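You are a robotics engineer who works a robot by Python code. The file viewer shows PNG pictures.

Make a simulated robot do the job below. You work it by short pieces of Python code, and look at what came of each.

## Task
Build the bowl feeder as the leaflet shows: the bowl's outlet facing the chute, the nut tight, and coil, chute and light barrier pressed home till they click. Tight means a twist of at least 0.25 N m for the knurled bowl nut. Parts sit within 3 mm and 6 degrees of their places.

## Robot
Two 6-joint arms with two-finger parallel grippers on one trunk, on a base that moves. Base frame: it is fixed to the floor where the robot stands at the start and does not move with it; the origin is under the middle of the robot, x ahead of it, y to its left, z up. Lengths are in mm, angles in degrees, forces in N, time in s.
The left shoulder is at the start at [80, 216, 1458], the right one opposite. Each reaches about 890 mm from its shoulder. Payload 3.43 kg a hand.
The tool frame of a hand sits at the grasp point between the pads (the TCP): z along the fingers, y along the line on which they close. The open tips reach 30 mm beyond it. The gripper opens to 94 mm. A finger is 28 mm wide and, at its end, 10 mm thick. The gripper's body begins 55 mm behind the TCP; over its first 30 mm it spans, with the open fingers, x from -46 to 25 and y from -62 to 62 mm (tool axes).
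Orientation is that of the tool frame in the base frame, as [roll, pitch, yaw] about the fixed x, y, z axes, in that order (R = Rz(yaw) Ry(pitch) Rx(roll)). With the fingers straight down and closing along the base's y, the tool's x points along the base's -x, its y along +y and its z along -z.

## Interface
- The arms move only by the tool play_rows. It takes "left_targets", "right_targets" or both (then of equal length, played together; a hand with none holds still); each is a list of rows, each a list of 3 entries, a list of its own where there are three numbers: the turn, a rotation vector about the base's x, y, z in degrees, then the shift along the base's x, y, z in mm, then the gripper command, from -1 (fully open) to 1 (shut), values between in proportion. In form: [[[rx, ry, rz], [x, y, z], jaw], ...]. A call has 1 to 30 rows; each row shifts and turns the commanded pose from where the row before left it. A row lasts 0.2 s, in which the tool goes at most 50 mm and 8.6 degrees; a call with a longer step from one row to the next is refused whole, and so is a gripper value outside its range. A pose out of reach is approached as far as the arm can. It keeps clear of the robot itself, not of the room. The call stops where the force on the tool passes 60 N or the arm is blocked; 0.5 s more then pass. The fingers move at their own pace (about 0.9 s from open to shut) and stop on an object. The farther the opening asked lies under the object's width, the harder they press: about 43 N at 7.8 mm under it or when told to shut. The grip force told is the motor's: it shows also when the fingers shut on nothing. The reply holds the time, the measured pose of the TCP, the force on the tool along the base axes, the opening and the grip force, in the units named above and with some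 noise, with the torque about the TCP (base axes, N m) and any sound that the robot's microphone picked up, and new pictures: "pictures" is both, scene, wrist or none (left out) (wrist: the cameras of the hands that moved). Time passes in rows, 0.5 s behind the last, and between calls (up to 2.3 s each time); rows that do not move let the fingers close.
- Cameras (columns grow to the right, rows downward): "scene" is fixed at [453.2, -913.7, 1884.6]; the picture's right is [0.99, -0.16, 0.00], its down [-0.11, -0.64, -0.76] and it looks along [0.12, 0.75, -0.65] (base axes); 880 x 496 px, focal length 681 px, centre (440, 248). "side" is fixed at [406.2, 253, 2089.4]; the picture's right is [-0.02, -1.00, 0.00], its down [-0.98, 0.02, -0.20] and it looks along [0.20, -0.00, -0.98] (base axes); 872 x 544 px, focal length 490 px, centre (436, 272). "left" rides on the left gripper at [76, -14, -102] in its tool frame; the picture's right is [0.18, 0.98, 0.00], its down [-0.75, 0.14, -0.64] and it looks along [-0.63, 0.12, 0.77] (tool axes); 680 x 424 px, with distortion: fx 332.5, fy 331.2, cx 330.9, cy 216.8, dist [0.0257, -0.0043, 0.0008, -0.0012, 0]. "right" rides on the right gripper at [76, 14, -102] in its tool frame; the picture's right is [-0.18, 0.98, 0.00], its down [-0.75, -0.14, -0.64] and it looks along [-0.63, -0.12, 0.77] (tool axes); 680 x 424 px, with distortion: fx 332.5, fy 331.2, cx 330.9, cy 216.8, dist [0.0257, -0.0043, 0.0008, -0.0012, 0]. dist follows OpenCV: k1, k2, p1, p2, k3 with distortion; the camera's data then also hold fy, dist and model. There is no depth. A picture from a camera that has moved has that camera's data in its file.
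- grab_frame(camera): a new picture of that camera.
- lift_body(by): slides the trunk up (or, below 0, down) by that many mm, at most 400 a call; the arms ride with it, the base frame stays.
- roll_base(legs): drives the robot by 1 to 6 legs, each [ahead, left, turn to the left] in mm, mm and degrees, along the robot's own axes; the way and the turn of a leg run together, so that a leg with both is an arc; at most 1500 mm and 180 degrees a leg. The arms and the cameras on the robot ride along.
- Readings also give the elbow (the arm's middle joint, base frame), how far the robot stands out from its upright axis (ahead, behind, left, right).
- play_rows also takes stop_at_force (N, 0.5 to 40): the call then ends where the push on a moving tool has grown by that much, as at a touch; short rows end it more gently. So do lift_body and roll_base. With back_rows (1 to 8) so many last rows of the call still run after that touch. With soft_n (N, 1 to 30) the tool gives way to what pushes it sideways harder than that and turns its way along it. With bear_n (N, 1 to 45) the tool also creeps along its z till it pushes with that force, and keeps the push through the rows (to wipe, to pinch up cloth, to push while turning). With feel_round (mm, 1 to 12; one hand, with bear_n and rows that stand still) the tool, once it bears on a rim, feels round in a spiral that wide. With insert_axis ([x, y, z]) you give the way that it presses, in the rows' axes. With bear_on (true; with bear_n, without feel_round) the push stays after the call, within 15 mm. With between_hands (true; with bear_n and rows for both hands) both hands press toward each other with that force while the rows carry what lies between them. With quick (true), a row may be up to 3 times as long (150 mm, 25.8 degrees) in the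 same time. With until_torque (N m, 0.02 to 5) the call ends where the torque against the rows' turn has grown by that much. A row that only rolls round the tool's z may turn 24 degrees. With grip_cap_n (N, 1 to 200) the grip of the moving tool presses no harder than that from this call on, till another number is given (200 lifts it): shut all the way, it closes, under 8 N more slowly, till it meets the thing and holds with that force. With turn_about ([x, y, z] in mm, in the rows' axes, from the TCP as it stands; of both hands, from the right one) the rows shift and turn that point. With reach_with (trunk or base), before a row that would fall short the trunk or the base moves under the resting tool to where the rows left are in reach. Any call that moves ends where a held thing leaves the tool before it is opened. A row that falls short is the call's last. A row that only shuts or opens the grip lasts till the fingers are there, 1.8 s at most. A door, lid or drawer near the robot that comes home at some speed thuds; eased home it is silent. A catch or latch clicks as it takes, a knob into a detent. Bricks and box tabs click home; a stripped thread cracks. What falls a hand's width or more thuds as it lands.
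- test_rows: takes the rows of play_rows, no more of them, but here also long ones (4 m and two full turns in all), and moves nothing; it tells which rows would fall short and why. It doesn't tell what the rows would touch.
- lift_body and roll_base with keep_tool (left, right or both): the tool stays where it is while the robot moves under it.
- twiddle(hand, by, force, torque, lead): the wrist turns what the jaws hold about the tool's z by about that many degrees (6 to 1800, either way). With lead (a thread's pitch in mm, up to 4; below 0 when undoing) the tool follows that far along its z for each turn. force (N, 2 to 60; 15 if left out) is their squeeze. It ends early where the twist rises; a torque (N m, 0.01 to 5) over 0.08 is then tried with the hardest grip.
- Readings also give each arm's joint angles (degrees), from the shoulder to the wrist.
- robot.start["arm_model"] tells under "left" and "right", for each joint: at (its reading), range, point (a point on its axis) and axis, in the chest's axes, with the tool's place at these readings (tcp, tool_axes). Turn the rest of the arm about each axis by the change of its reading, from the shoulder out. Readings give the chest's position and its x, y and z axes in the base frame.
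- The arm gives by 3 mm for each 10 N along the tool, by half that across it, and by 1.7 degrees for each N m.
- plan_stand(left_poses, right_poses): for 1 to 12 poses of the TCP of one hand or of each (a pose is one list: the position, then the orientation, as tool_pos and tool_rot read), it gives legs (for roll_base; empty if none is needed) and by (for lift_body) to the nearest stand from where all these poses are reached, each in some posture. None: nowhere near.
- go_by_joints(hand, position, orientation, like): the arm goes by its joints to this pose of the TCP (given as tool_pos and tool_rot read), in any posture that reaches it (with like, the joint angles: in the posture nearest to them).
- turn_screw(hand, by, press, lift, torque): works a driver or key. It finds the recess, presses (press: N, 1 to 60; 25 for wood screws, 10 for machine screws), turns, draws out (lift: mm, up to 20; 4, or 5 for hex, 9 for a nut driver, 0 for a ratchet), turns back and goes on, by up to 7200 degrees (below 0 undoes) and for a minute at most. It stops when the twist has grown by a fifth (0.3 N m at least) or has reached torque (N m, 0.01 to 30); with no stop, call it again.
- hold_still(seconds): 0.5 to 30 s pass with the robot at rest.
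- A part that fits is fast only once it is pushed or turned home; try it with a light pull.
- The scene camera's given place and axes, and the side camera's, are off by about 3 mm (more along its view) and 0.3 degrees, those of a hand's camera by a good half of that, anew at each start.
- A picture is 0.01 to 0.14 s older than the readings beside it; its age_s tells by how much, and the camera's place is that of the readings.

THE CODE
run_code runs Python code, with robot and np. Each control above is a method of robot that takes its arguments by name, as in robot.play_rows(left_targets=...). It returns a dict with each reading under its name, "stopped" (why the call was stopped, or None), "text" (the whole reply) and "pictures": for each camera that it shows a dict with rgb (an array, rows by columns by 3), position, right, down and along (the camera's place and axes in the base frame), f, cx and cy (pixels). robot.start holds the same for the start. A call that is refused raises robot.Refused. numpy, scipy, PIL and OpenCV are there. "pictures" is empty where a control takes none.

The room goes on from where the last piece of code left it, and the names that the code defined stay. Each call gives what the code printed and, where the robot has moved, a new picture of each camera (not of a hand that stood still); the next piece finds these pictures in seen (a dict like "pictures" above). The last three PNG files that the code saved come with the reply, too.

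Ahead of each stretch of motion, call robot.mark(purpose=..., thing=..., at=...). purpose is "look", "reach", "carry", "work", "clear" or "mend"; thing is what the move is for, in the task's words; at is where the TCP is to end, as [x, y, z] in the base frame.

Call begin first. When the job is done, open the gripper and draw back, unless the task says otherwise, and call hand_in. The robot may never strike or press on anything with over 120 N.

Request:
begin()

```text
The code runs in /workdir/runs/start0.
time: 0.0
left_tool_pos: [449.8, 298.7, 998.3]
left_tool_rot: [-179.9, 0.1, -180.0]
left_contact_force: [-0.4, -0.1, 0.2]
left_torque: [0.0, -0.03, 0.03]
left_width: 94.1
left_grasp_force: 0.2
left_joint angles: [12.6, 6.2, 0.0, 109.1, 0.0, -115.2, -12.6]
left_elbow: [151.7, 232.2, 1102.5]
right_tool_pos: [479.3, -134.9, 999.4]
right_tool_rot: [-180.0, 0.1, 180.0]
right_contact_force: [-0.4, 0.4, -0.3]
right_torque: [-0.01, 0.01, 0.01]
right_width: 94.3
right_grasp_force: 0.2
right_joint angles: [-11.3, 10.5, 0.0, 103.7, 0.0, -114.2, 11.3]
right_elbow: [179.7, -197.0, 1108.5]
trunk travel left (down, up): [-790.0, 50.0]
robot x, y, heading: [1.6, -3.1, 0.1]
stands out: [526.0, 332.0, 361.0, 304.0]
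chest position: [-0.4, -0.3, 1458.5]
chest axes: [[1.0, 0.0, -0.0002], [0.0, 1.0, 0.0], [0.0002, 0.0, 1.0]]
at 0 s; pictures: scene, right, left, side
```

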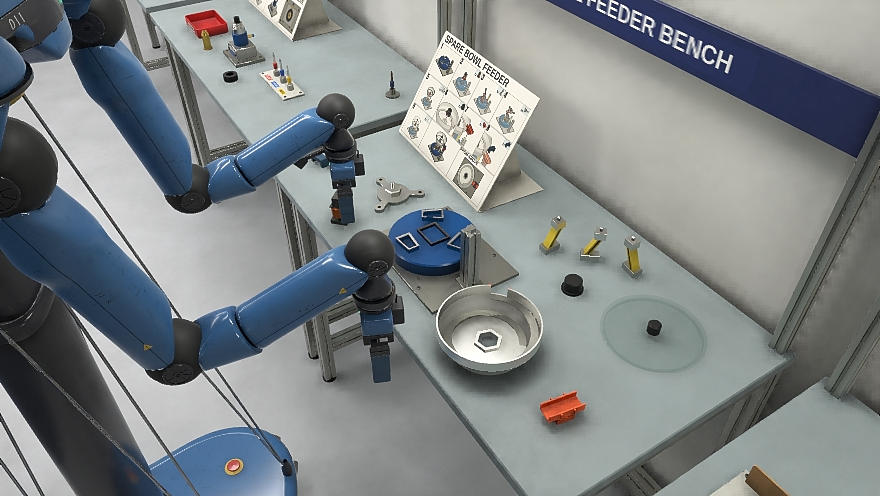

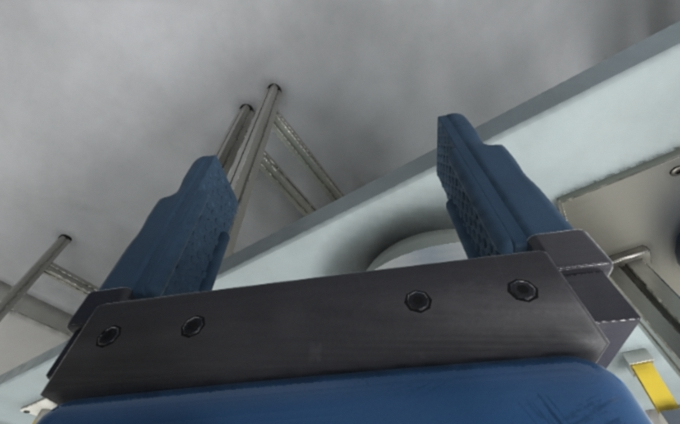

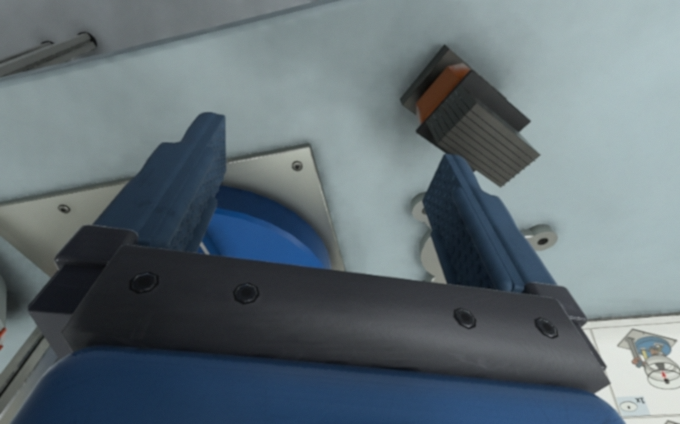

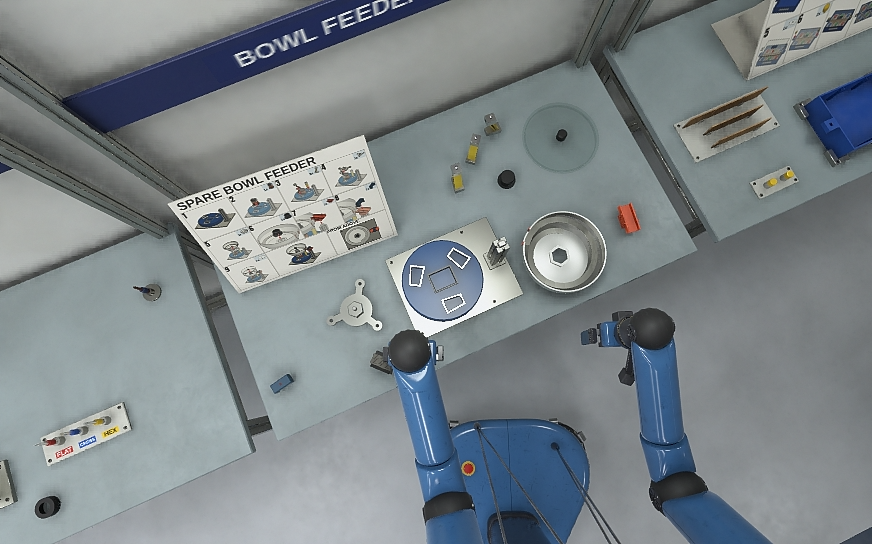

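```python
from PIL import Image
import cv2
print(robot.start.keys())
print(robot.start['arm_model'])
P=robot.start['pictures']
for k,v in P.items():
    print(k,{a:b for a,b in v.items() if a!='rgb'})
def crop(im,box,s,name):
    i=Image.fromarray(im).crop(box); i=i.resize((int(i.width*s),int(i.height*s)),Image.LANCZOS); i.save(name)
crop(P['side']['rgb'],(160,125,410,300),5,'a.png')
crop(P['scene']['rgb'],(390,20,550,220),6,'b.png')
```

```text
dict_keys(['stopped', 'text', 'time', 'left_tool_pos', 'left_tool_rot', 'left_contact_force', 'left_torque', 'left_width', 'left_grasp_force', 'left_joint angles', 'left_elbow', 'right_tool_pos', 'right_tool_rot', 'right_contact_force', 'right_torque', 'right_width', 'right_grasp_force', 'right_joint angles', 'right_elbow', 'trunk travel left (down, up)', 'robot x, y, heading', 'stands out', 'chest position', 'chest axes', 'pictures', 'arm_model'])
{'left': {'at': [12.63, 6.17, 0.0, 109.13, 0.0, -115.17, -12.63], 'range': [[-107.0, 107.0], [-66.0, 124.0], [0.0, 0.0], [2.0, 147.0], [-164.0, 164.0], [-115.0, 115.0], [-172.0, 172.0]], 'point': [[79.7, 215.6, 102.1], [79.7, 215.6, 0.2], [91.1, 218.1, -107.9], [153.7, 232.2, -356.1], [258.8, 255.7, -346.1], [449.3, 298.4, -253.8], [449.5, 298.4, -323.8]], 'axis': [[-0.0002, 0.0, 1.0], [0.2186, -0.9758, 0.0], [0.0, 0.0, 0.0], [0.2186, -0.9758, 0.0], [-0.8821, -0.1976, -0.4277], [0.2186, -0.9758, 0.0], [-0.0026, -0.0006, 1.0]], 'slides': [False, False, False, False, False, False, False], 'tcp': [449.8, 298.5, -458.8], 'tool_axes': [[-1.0, 0.0, -0.0026], [0.0, 1.0, 0.0006], [0.0026, 0.0006, -1.0]]}, 'right': {'at': [-11.34, 10.46, 0.0, 103.74, 0.0, -114.2, 11.34], 'range': [[-107.0, 107.0], [-66.0, 124.0], [0.0, 0.0], [2.0, 147.0], [-164.0, 164.0], [-115.0, 115.0], [-172.0, 172.0]], 'point':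 [[79.7, -215.7, 102.1], [79.7, -215.7, 0.2], [99.1, -211.8, -106.7], [180.0, -195.6, -349.5], [285.7, -174.4, -341.5], [478.8, -135.6, -253.0], [478.8, -135.6, -323.0]], 'axis': [[0.0002, 0.0, -1.0], [0.1966, -0.9805, 0.0], [0.0, 0.0, 0.0], [0.1966, -0.9805, 0.0], [0.8942, 0.1793, 0.4101], [0.1966, -0.9805, 0.0001], [0.0003, 0.0, -1.0]], 'slides': [False, False, False, False, False, False, False], 'tcp': [478.9, -135.6, -458.0], 'tool_axes': [[-1.0, 0.0, -0.0003], [0.0, 1.0, 0.0], [0.0003, 0.0, -1.0]]}}
scene {'position': array([ 453.2, -913.7, 1884.6]), 'right': array([ 0.9868, -0.1617,  0.    ]), 'down': array([-0.1054, -0.6432, -0.7584]), 'along': array([ 0.1226,  0.7484, -0.6518]), 'f': 681.4, 'cx': 440.0, 'cy': 248.0, 'age_s': 0.05}
right {'position': array([ 403.4, -121.5, 1101.7]), 'right': array([ 1.831e-01,  9.831e-01, -9.000e-04]), 'down': array([ 0.7541, -0.1399,  0.6416]), 'along': array([ 0.6307, -0.1182, -0.767 ]), 'f': 332.5, 'cx': 330.9, 'cy': 216.8, 'fy': 331.2, 'dist': array([ 0.0257, -0.0043,  0.0008, -0.0012,  0.    ]), 'model': 'radial', 'age_s': 0.043}
left {'position': array([ 374.6,  284.5, 1101. ]), 'right': array([-1.849e-01,  9.828e-01,  8.000e-04]), 'down': array([0.7515, 0.1408, 0.6445]), 'along': array([ 0.6333,  0.1198, -0.7646]), 'f': 332.5, 'cx': 330.9, 'cy': 216.8, 'fy': 331.2, 'dist': array([ 0.0257, -0.0043,  0.0008, -0.0012,  0.    ]), 'model': 'radial', 'age_s': 0.034}
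side {'position': array([ 406.2,  253. , 2089.4]), 'right': array([-0.023 , -0.9997,  0.    ]), 'down': array([-0.9789,  0.0225, -0.2033]), 'along': array([ 0.2033, -0.0047, -0.9791]), 'f': 490.2, 'cx': 436.0, 'cy': 272.0, 'age_s': 0.031}
at 0 s; pictures: a.png, b.png
```

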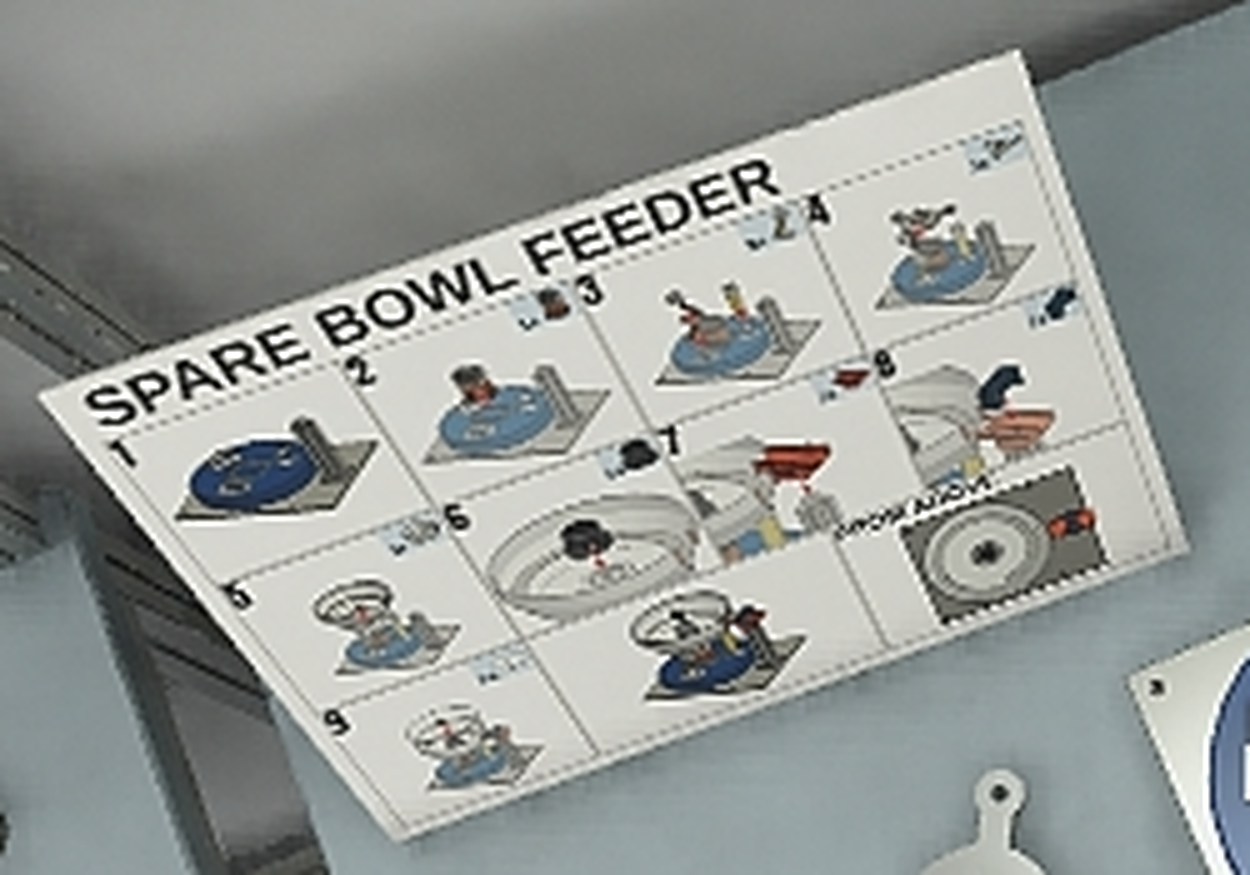

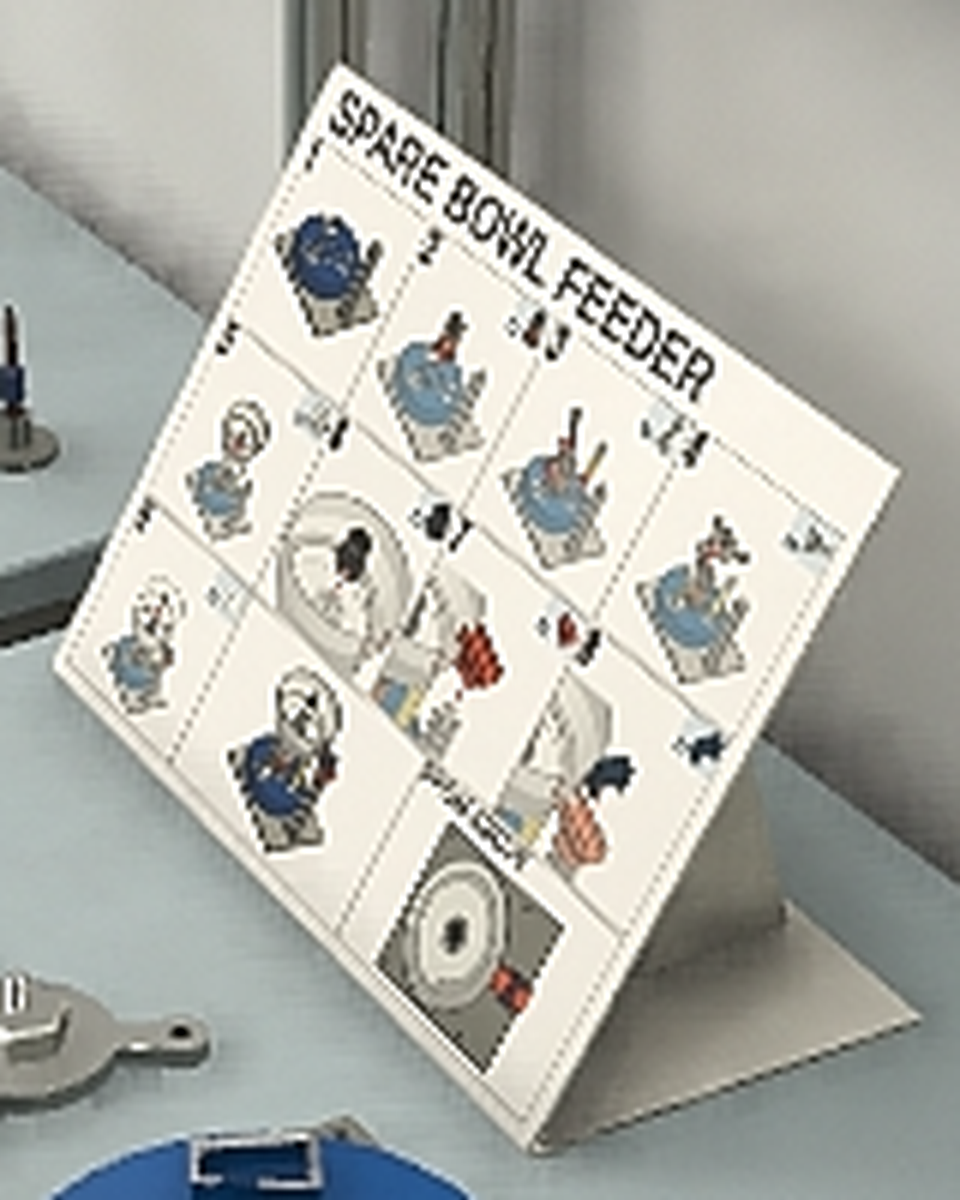

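```python
def grab(cam,n=1):
    ims=[]
    for i in range(n):
        r=robot.grab_frame(camera=cam); p=r['pictures'][cam]; ims.append(p['rgb'].astype(float))
    p=dict(p); p['rgb']=np.clip(np.mean(ims,0)+.5,0,255).astype(np.uint8); p['all']=ims
    return p
S0=grab('scene',8); D0=grab('side',8)
print(np.std(S0['all'],0).mean(), np.std(D0['all'],0).mean())
crop(S0['rgb'],(310,160,530,330),6,'a.png')
crop(S0['rgb'],(520,200,720,380),6,'b.png')
crop(S0['rgb'],(420,270,620,440),6,'c.png')
```

```text
0.6929740443797052 0.6895507042262328
at 0 s; pictures: a.png, b.png, c.png
```

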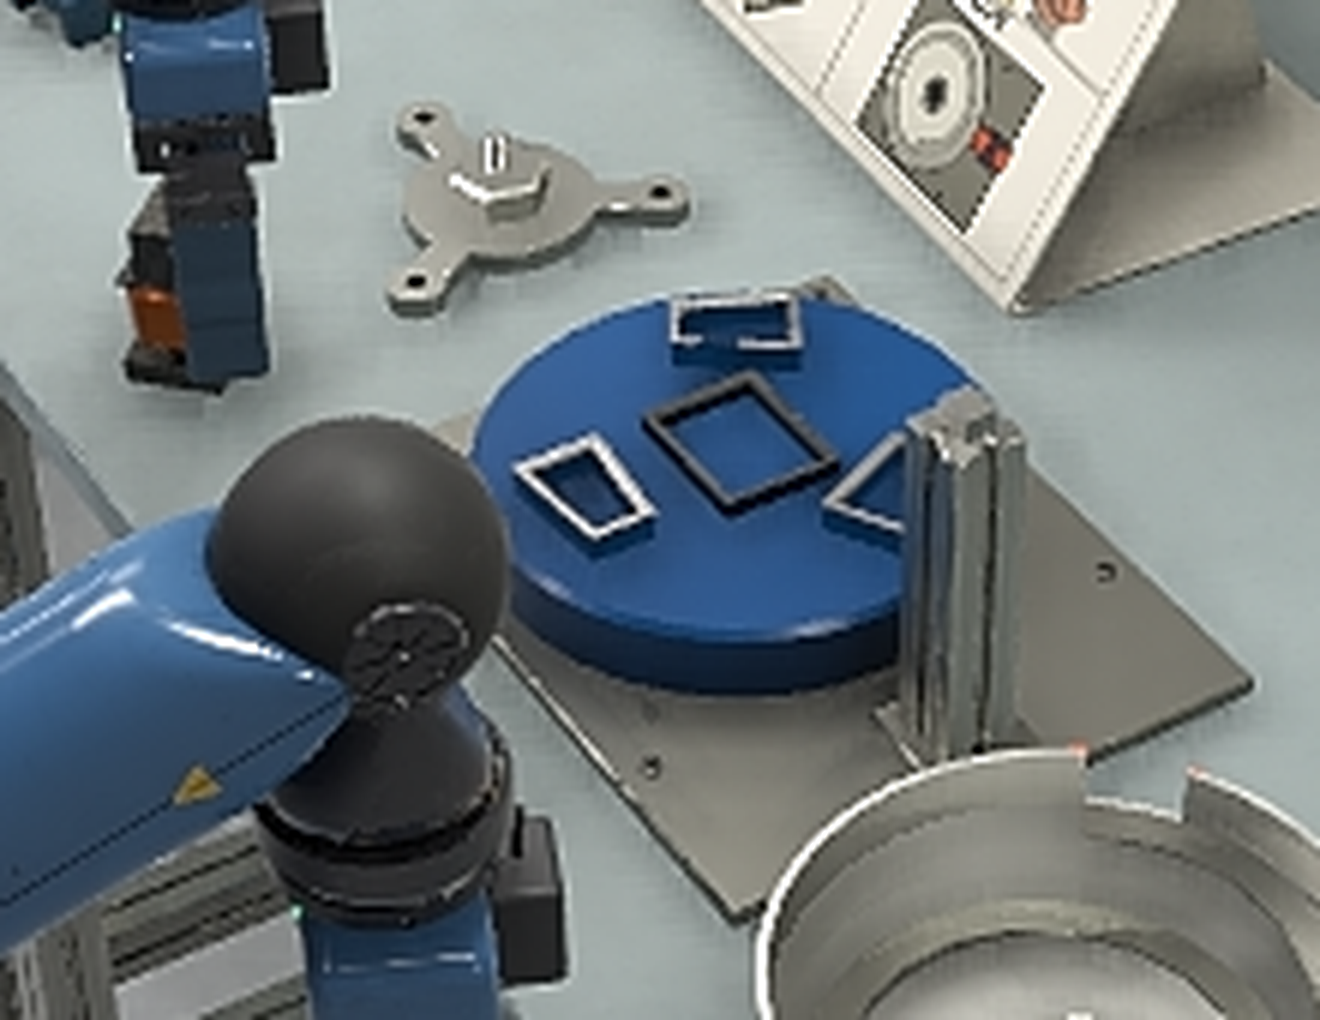

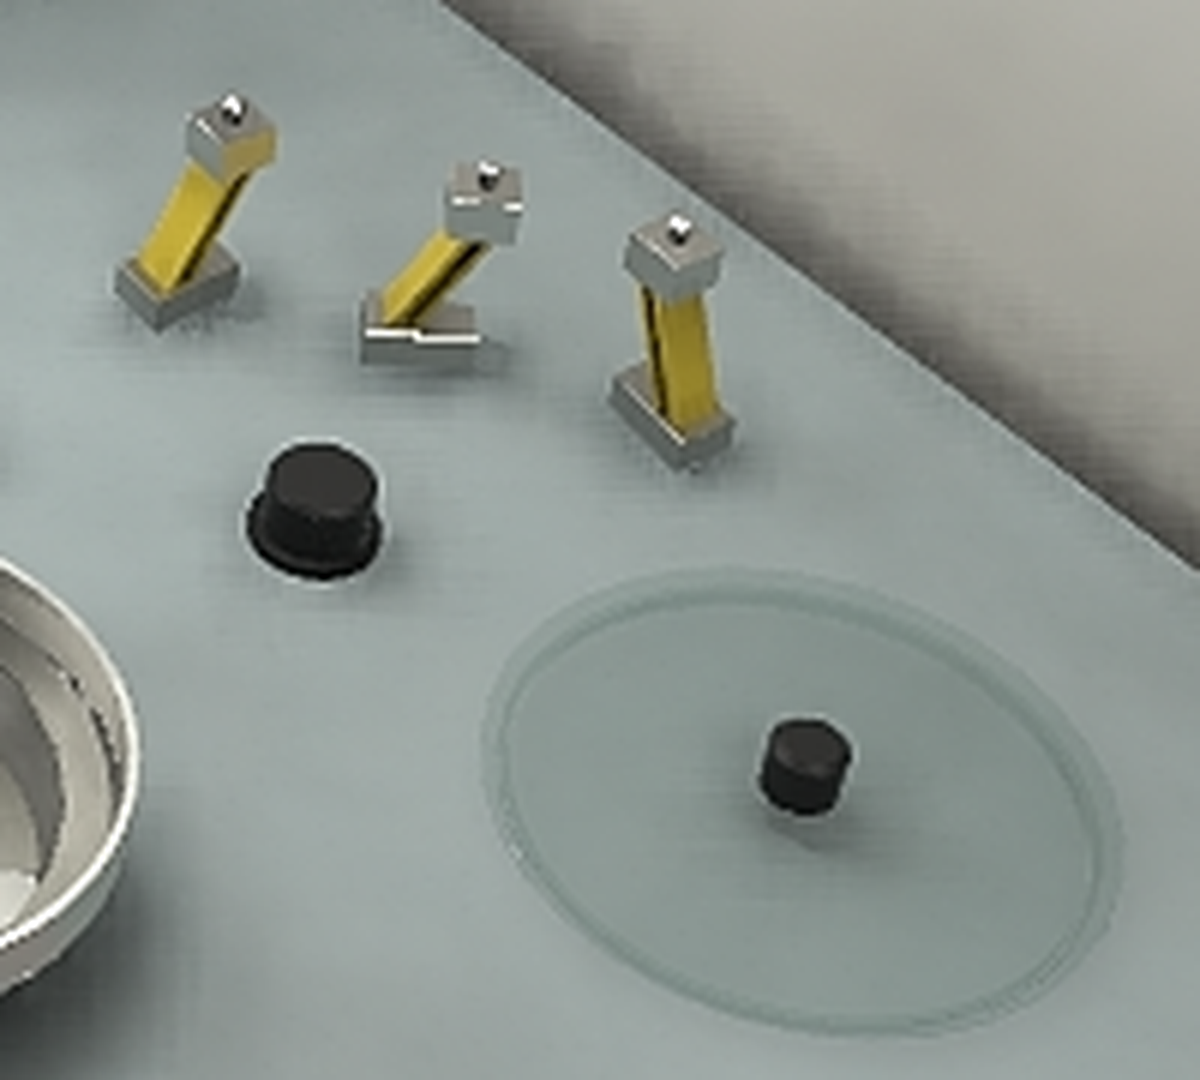

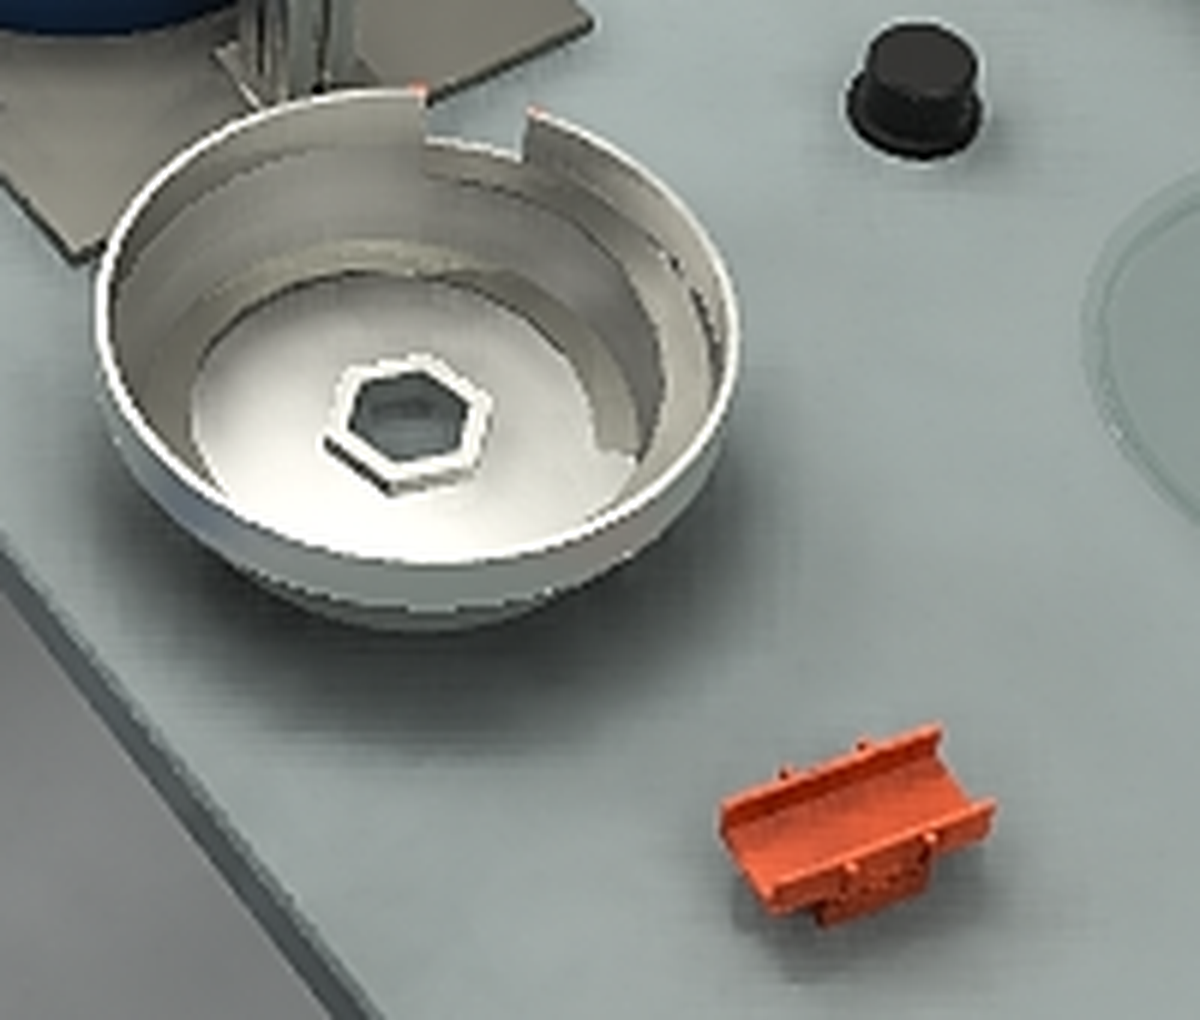

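```python
crop(D0['rgb'],(375,205,535,345),8,'a.png')
crop(D0['rgb'],(435,95,655,305),6,'b.png')
crop(D0['rgb'],(255,265,415,405),8,'c.png')
```

```text
at 0 s; pictures: a.png, b.png, c.png
```

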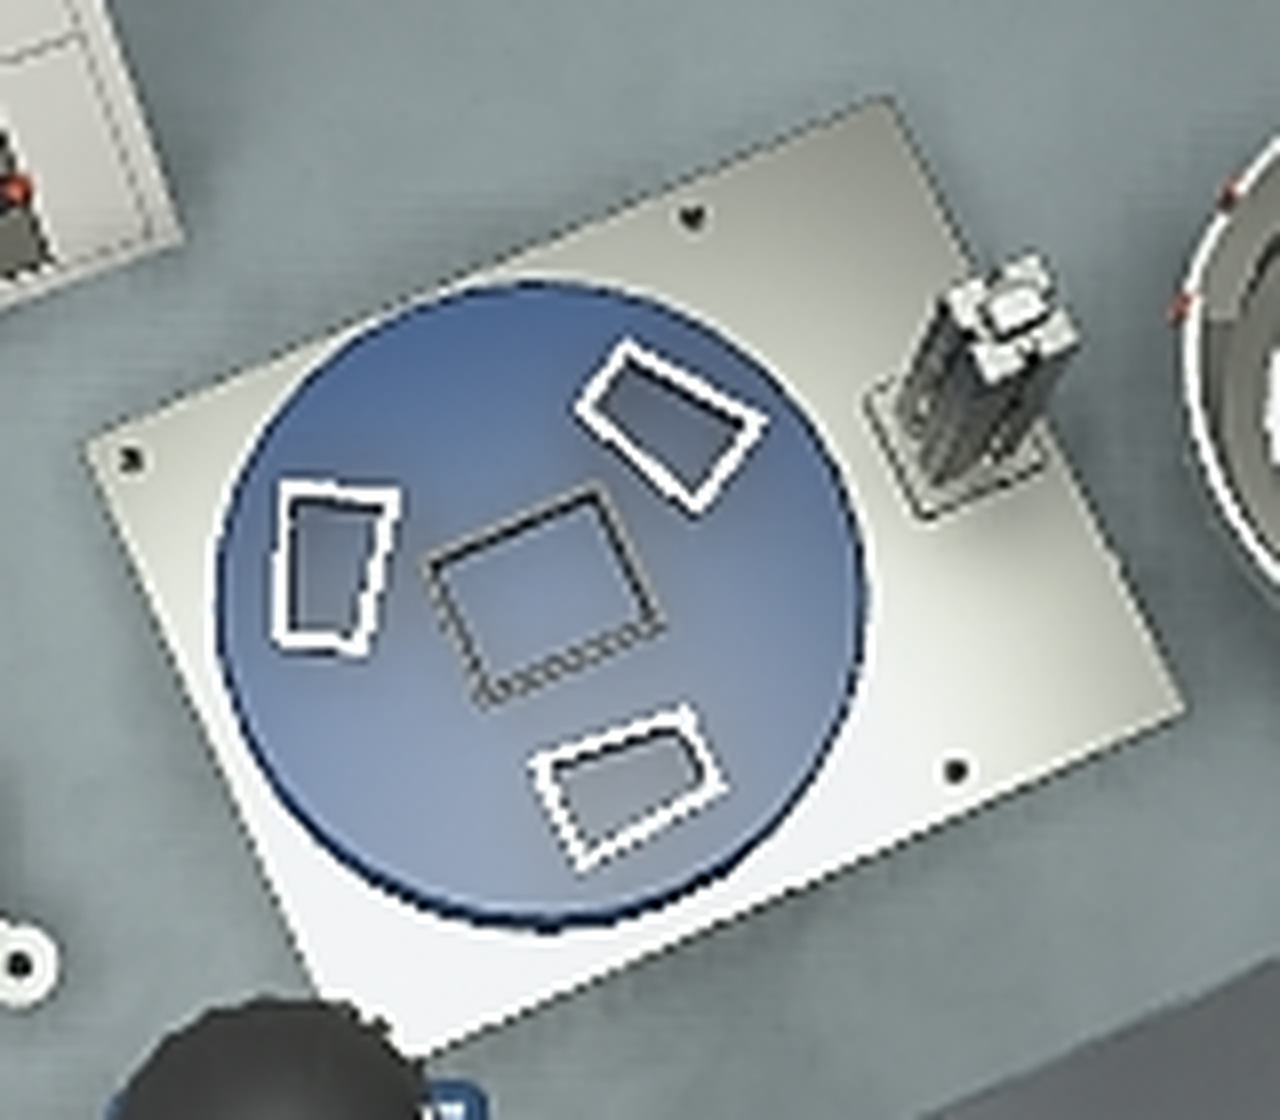

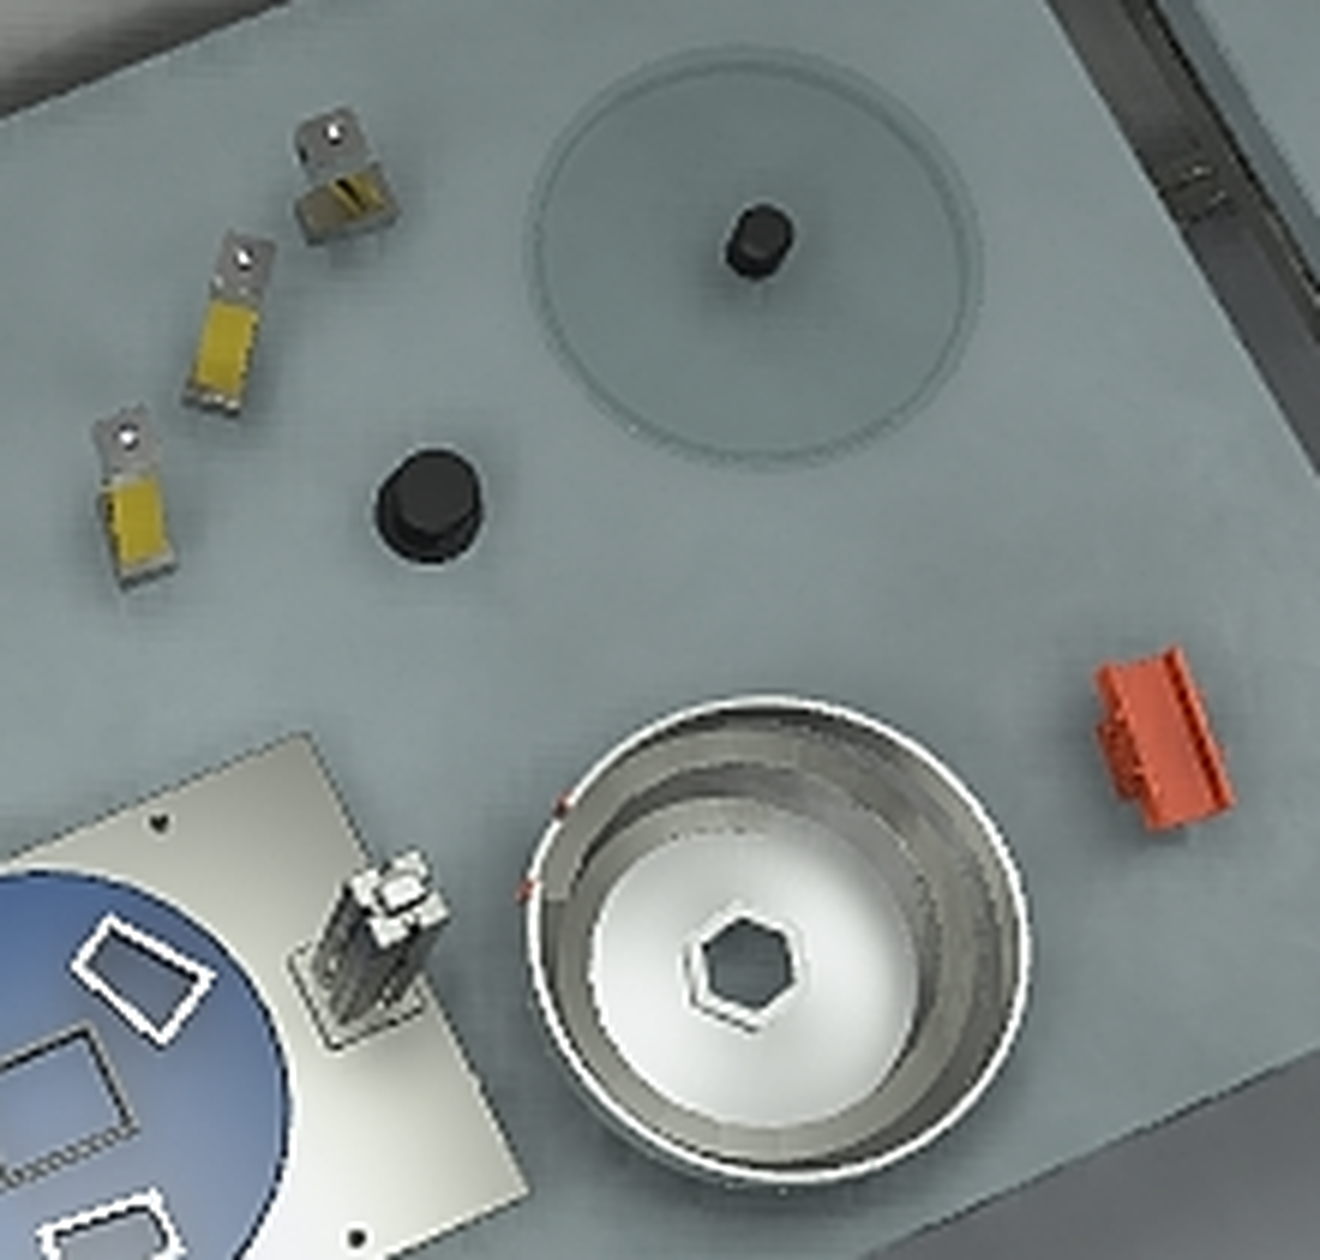

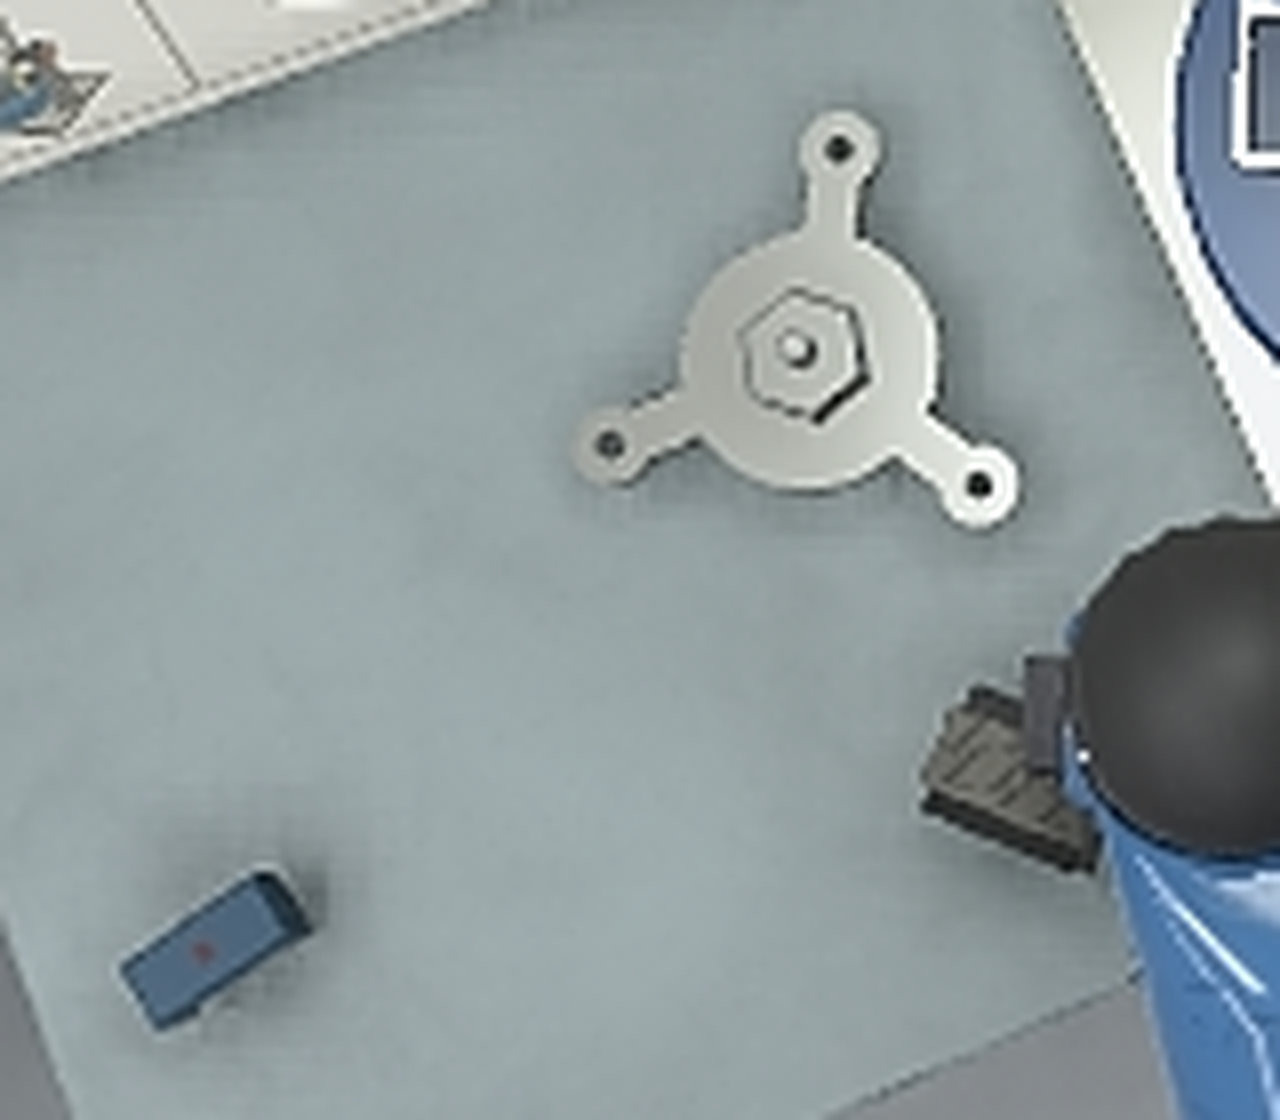

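```python
from scipy.spatial.transform import Rotation as Rot
from scipy.optimize import least_squares
np.set_printoptions(precision=2,suppress=True,linewidth=150)
def camR(c):
    M=np.array([c['right'],c['down'],c['along']],float); u,s,vt=np.linalg.svd(M); return u@vt
def proj(c,X):
    X=np.asarray(X,float); q=(X-c['position'])@camR(c).T
    x=q[...,0]/q[...,2]; y=q[...,1]/q[...,2]
    if 'dist' in c:
        k1,k2,p1,p2,k3=c['dist']; r2=x*x+y*y; g=1+k1*r2+k2*r2*r2+k3*r2**3
        x,y=x*g+2*p1*x*y+p2*(r2+2*x*x), y*g+p1*(r2+2*y*y)+2*p2*x*y
    return np.stack([c['f']*x+c['cx'],c.get('fy',c['f'])*y+c['cy']],-1)
def ray(c,uv):
    x=(uv[0]-c['cx'])/c['f']; y=(uv[1]-c['cy'])/c.get('fy',c['f'])
    if 'dist' in c:
        k1,k2,p1,p2,k3=c['dist']; x0,y0=x,y
        for i in range(20):
            r2=x*x+y*y; g=1+k1*r2+k2*r2*r2+k3*r2**3
            x,y=(x0-2*p1*x*y-p2*(r2+2*x*x))/g,(y0-p1*(r2+2*y*y)-2*p2*x*y)/g
    d=camR(c).T@np.array([x,y,1.]); return d/np.linalg.norm(d)
def onz(c,uv,z):
    d=ray(c,uv); return c['position']+d*(z-c['position'][2])/d[2]
def tri(*obs):
    A=np.zeros((3,3)); b=np.zeros(3)
    for c,uv in obs:
        d=ray(c,uv); M=np.eye(3)-np.outer(d,d); A+=M; b+=M@c['position']
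    X=np.linalg.solve(A,b)
    return X,[np.round(proj(c,X)-uv,2) for c,uv in obs]
def cp(x0,y0,s): return lambda X,Y: np.array([x0+X/s,y0+Y/s])
sa=cp(310,160,6); sb=cp(520,200,6); sc=cp(420,270,6)
da=cp(375,205,8); db=cp(435,95,6); dc=cp(255,265,8)
pairs={
'sp hole1':(sa(660,191),dc(839,148)),
'sp hole2':(sa(424,118),dc(610,444)),
'sp hole3':(sa(415,281),dc(979,484)),
'sp stud':(sa(496,138),dc(794,345)),
'plate screw far':(sa(1105,571),da(692,216)),
'plate screw near':(sa(651,766),da(956,770)),
'plate c far':(sa(1254,680),da(887,93)),
'plate c near':(sa(736,915),da(1186,708)),
'coilseat 1':(sa(752,370),da(422,560)),
'coilseat 2':(sa(840,458),da(600,480)),
'coilseat 3':(sa(730,505),da(667,628)),
'coilseat 4':(sa(642,417),da(487,710)),
'pin1':(sb(233,103),db(128,436)),
'pin2':(sb(489,170),db(244,257)),
'pin3':(sb(680,224),db(335,131)),
'nut':(sb(322,478),db(439,491)),
'lid':(sb(808,748),db(765,231)),
'bowl red1':(sc(418,91),db(524,890)),
'bowl red2':(sc(535,112),db(563,805)),
'bowl hex':(sc(410,415),db(749,962)),
'chute a':(sc(938,724),db(1100,665)),
'chute b':(sc(994,802),db(1179,647)),
'chute c':(sc(772,893),db(1234,802)),
'post':(sa(968,418),da(1015,305)),
}
T={}
for k,(a,b) in pairs.items():
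    X,e=tri((S0,a),(D0,b)); T[k]=X; print(k,X,e)
```

```text
sp hole1 [626.59 435.79 898.6 ] [array([ 0.83, -0.22]), array([0.03, 0.86])]
sp hole2 [536.62 504.8  897.39] [array([ 0.93, -0.19]), array([0.03, 0.98])]
sp hole3 [522.03 392.58 897.52] [array([ 0.92, -0.18]), array([0.03, 0.92])]
sp stud [561.66 444.4  926.45] [array([ 0.97, -0.22]), array([0.03, 1.01])]
plate screw far [754.74 180.38 894.53] [array([ 0.61, -0.2 ]), array([0.01, 0.56])]
plate screw near [576.05 105.16 894.61] [array([ 0.67, -0.15]), array([0.03, 0.58])]
plate c far [794.81 116.66 892.25] [array([ 0.6, -0.2]), array([-0.  ,  0.53])]
plate c near [594.47  32.74 891.24] [array([ 0.58, -0.14]), array([0.02, 0.48])]
coilseat 1 [637.47 267.44 935.42] [array([ 0.59, -0.16]), array([0.02, 0.57])]
coilseat 2 [661.24 213.28 933.93] [array([ 0.57, -0.16]), array([0.01, 0.53])]
coilseat 3 [616.72 194.47 932.96] [array([ 0.08, -0.02]), array([0.  , 0.07])]
coilseat 4 [592.67 248.98 933.25] [array([ 0.24, -0.06]), array([0.01, 0.23])]
pin1 [895.55 192.26 973.36] [array([ 0.15, -0.06]), array([-0.  ,  0.14])]
pin2 [974.11 141.98 971.98] [array([-0.01,  0.  ]), array([ 0.  , -0.01])]
pin3 [1029.49  102.04  972.49] [array([ 0.03, -0.01]), array([-0.  ,  0.03])]
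nut [893.8   57.48 913.24] [array([ 0.2 , -0.08]), array([-0.01,  0.17])]
lid [1009.66  -90.02  913.7 ] [array([ 0.46, -0.19]), array([-0.03,  0.38])]
bowl red1 [709.44  37.54 944.79] [array([ 0.12, -0.04]), array([0. , 0.1])]
bowl red2 [744.53  19.95 946.29] [array([-0.05,  0.02]), array([ 0.  , -0.04])]
bowl hex [687.55 -62.62 899.88] [array([ 0.48, -0.14]), array([0.01, 0.38])]
chute a [ 810.5  -216.45  912.46] [array([-0.05,  0.01]), array([ 0.  , -0.03])]
chute b [ 816.19 -248.67  916.72] [array([-0.05,  0.02]), array([ 0.  , -0.03])]
chute c [ 747.42 -265.75  913.24] [array([ 0.91, -0.28]), array([-0.01,  0.64])]
post [ 683.75  100.83 1040.37] [array([ 1.  , -0.31]), array([0.01, 0.93])]
at 0 s; pictures: none, as the robot has not moved
```

```python
la=cp(160,125,5); lb=cp(390,20,6)
def rect(im,pts,W=1400,H=980):
    Hm=cv2.getPerspectiveTransform(np.float32([p-.5 for p in pts]),np.float32([[0,0],[W,0],[W,H],[0,H]]))
    return cv2.warpPerspective(im,Hm,(W,H),flags=cv2.INTER_CUBIC)
pa=[la(38,397),la(1020,47),la(1191,550),la(400,843)]
pb=[lb(338,62),lb(903,470),lb(535,1155),lb(52,665)]
for a,b in zip(pa,pb): print(tri((D0,a),(S0,b)))
Image.fromarray(rect(D0['rgb'],pa)).save('a.png')
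Image.fromarray(rect(S0['rgb'],pb)).save('b.png')
L0=grab('left',6); R0=grab('right',6)
def gam(im,g=0.6): return (255*(im/255.)**g).astype(np.uint8)
crop(gam(L0['rgb']),(380,30,580,270),5,'c.png')
print(L0['position'])
for uv in [(280,438),(697,250),(590,55)]: print(onz(D0,uv,886))
```

```text
(array([ 749.19,  782.52, 1155.66]), [array([0.05, 0.69]), array([ 0.49, -0.2 ])])
(array([ 893.18,  390.76, 1154.11]), [array([0.01, 0.6 ]), array([ 0.5 , -0.25])])
(array([753.29, 340.97, 890.3 ]), [array([-0.  , -0.02]), array([-0.02,  0.01])])
(array([608.23, 730.18, 898.47]), [array([0.02, 0.83]), array([ 0.71, -0.18])])
[ 374.6  284.5 1101. ]
[267.38 621.71 886.  ]
[ 697.7  -414.46  886.  ]
[1258.04 -191.93  886.  ]
at 0 s; pictures: a.png, b.png, c.png
```

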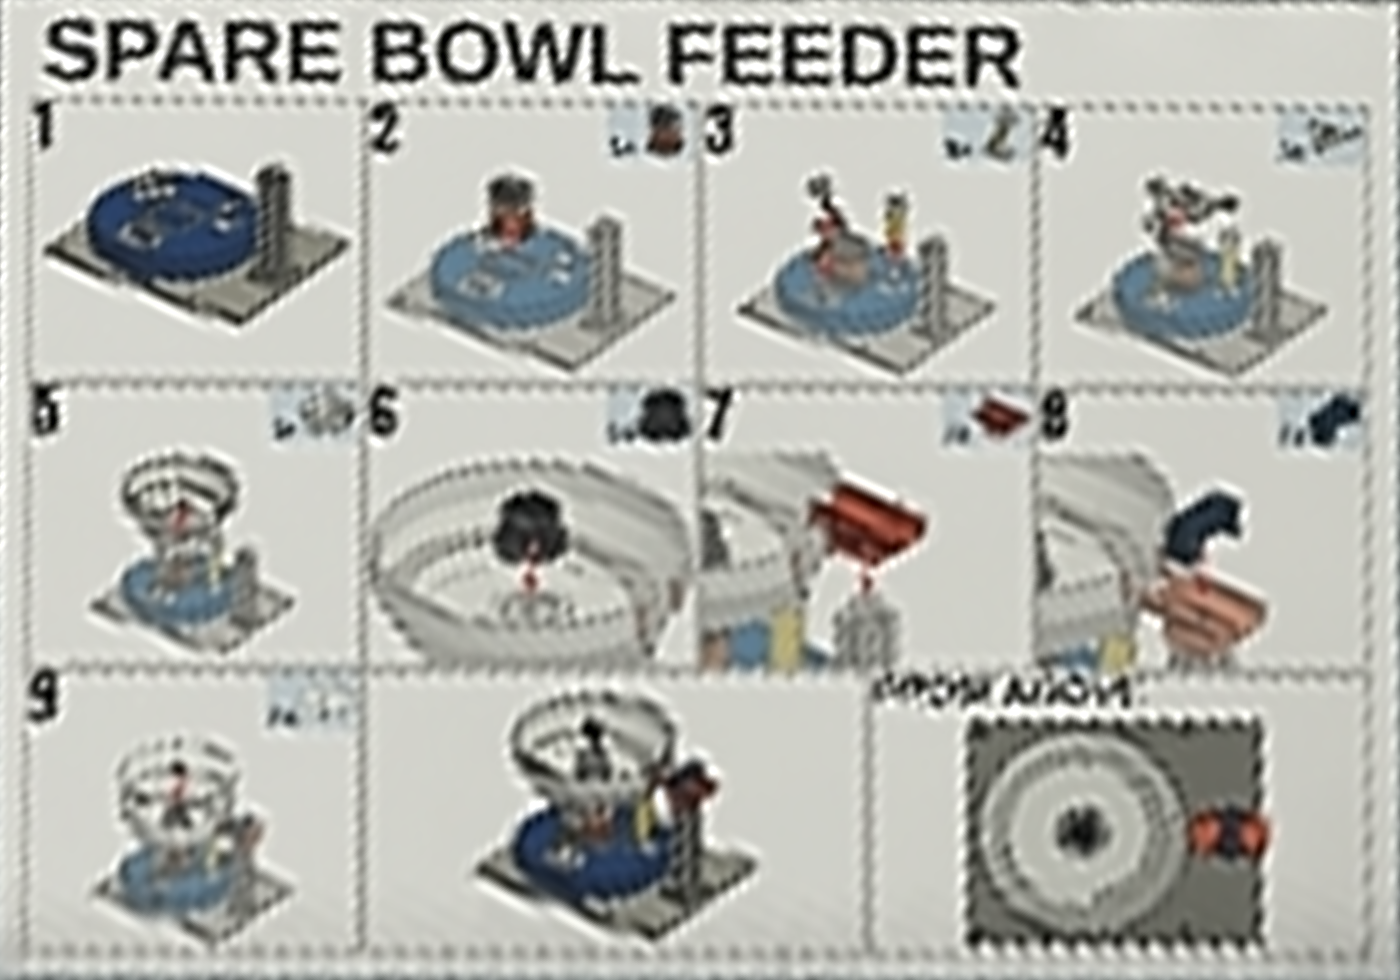

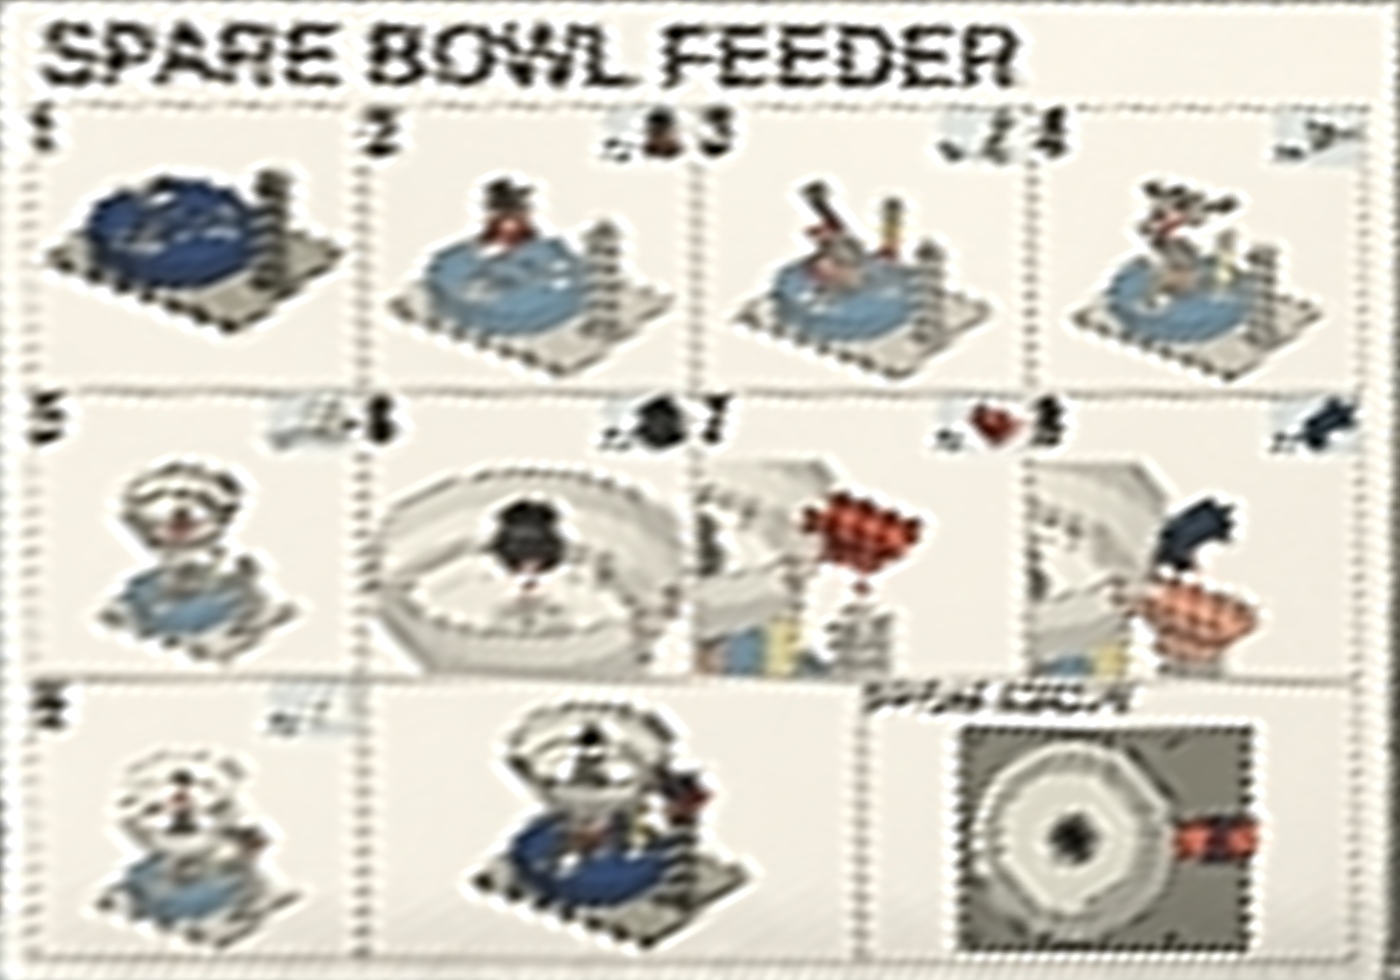

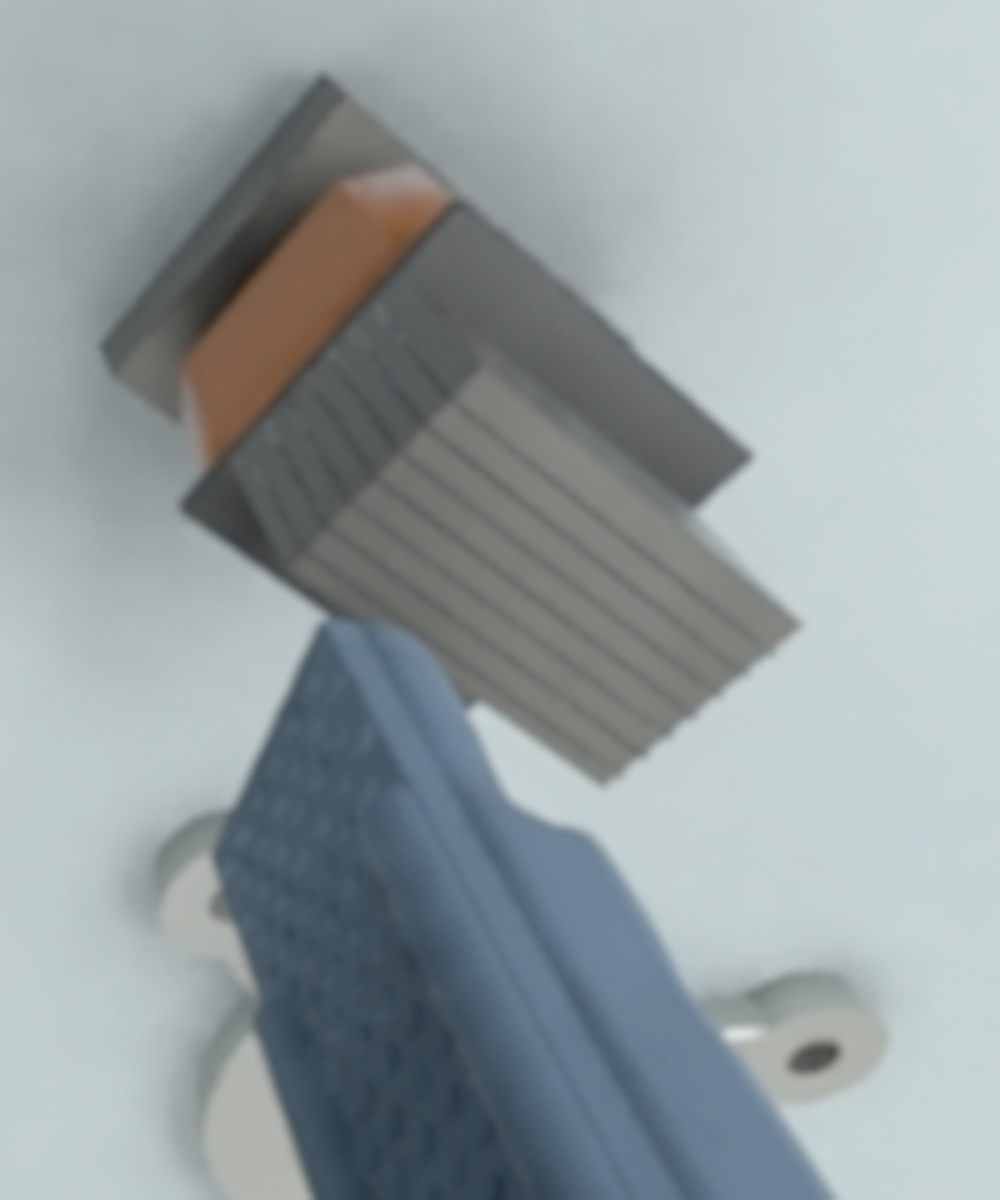

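```python
crop(gam(L0['rgb'],.8),(0,100,360,340),4,'a.png')
crop(gam(R0['rgb'],.8),(400,0,680,424),3,'b.png')
crop(gam(D0['rgb'],.7),(355,325,455,395),12,'c.png')
```

```text
at 0 s; pictures: a.png, b.png, c.png
```

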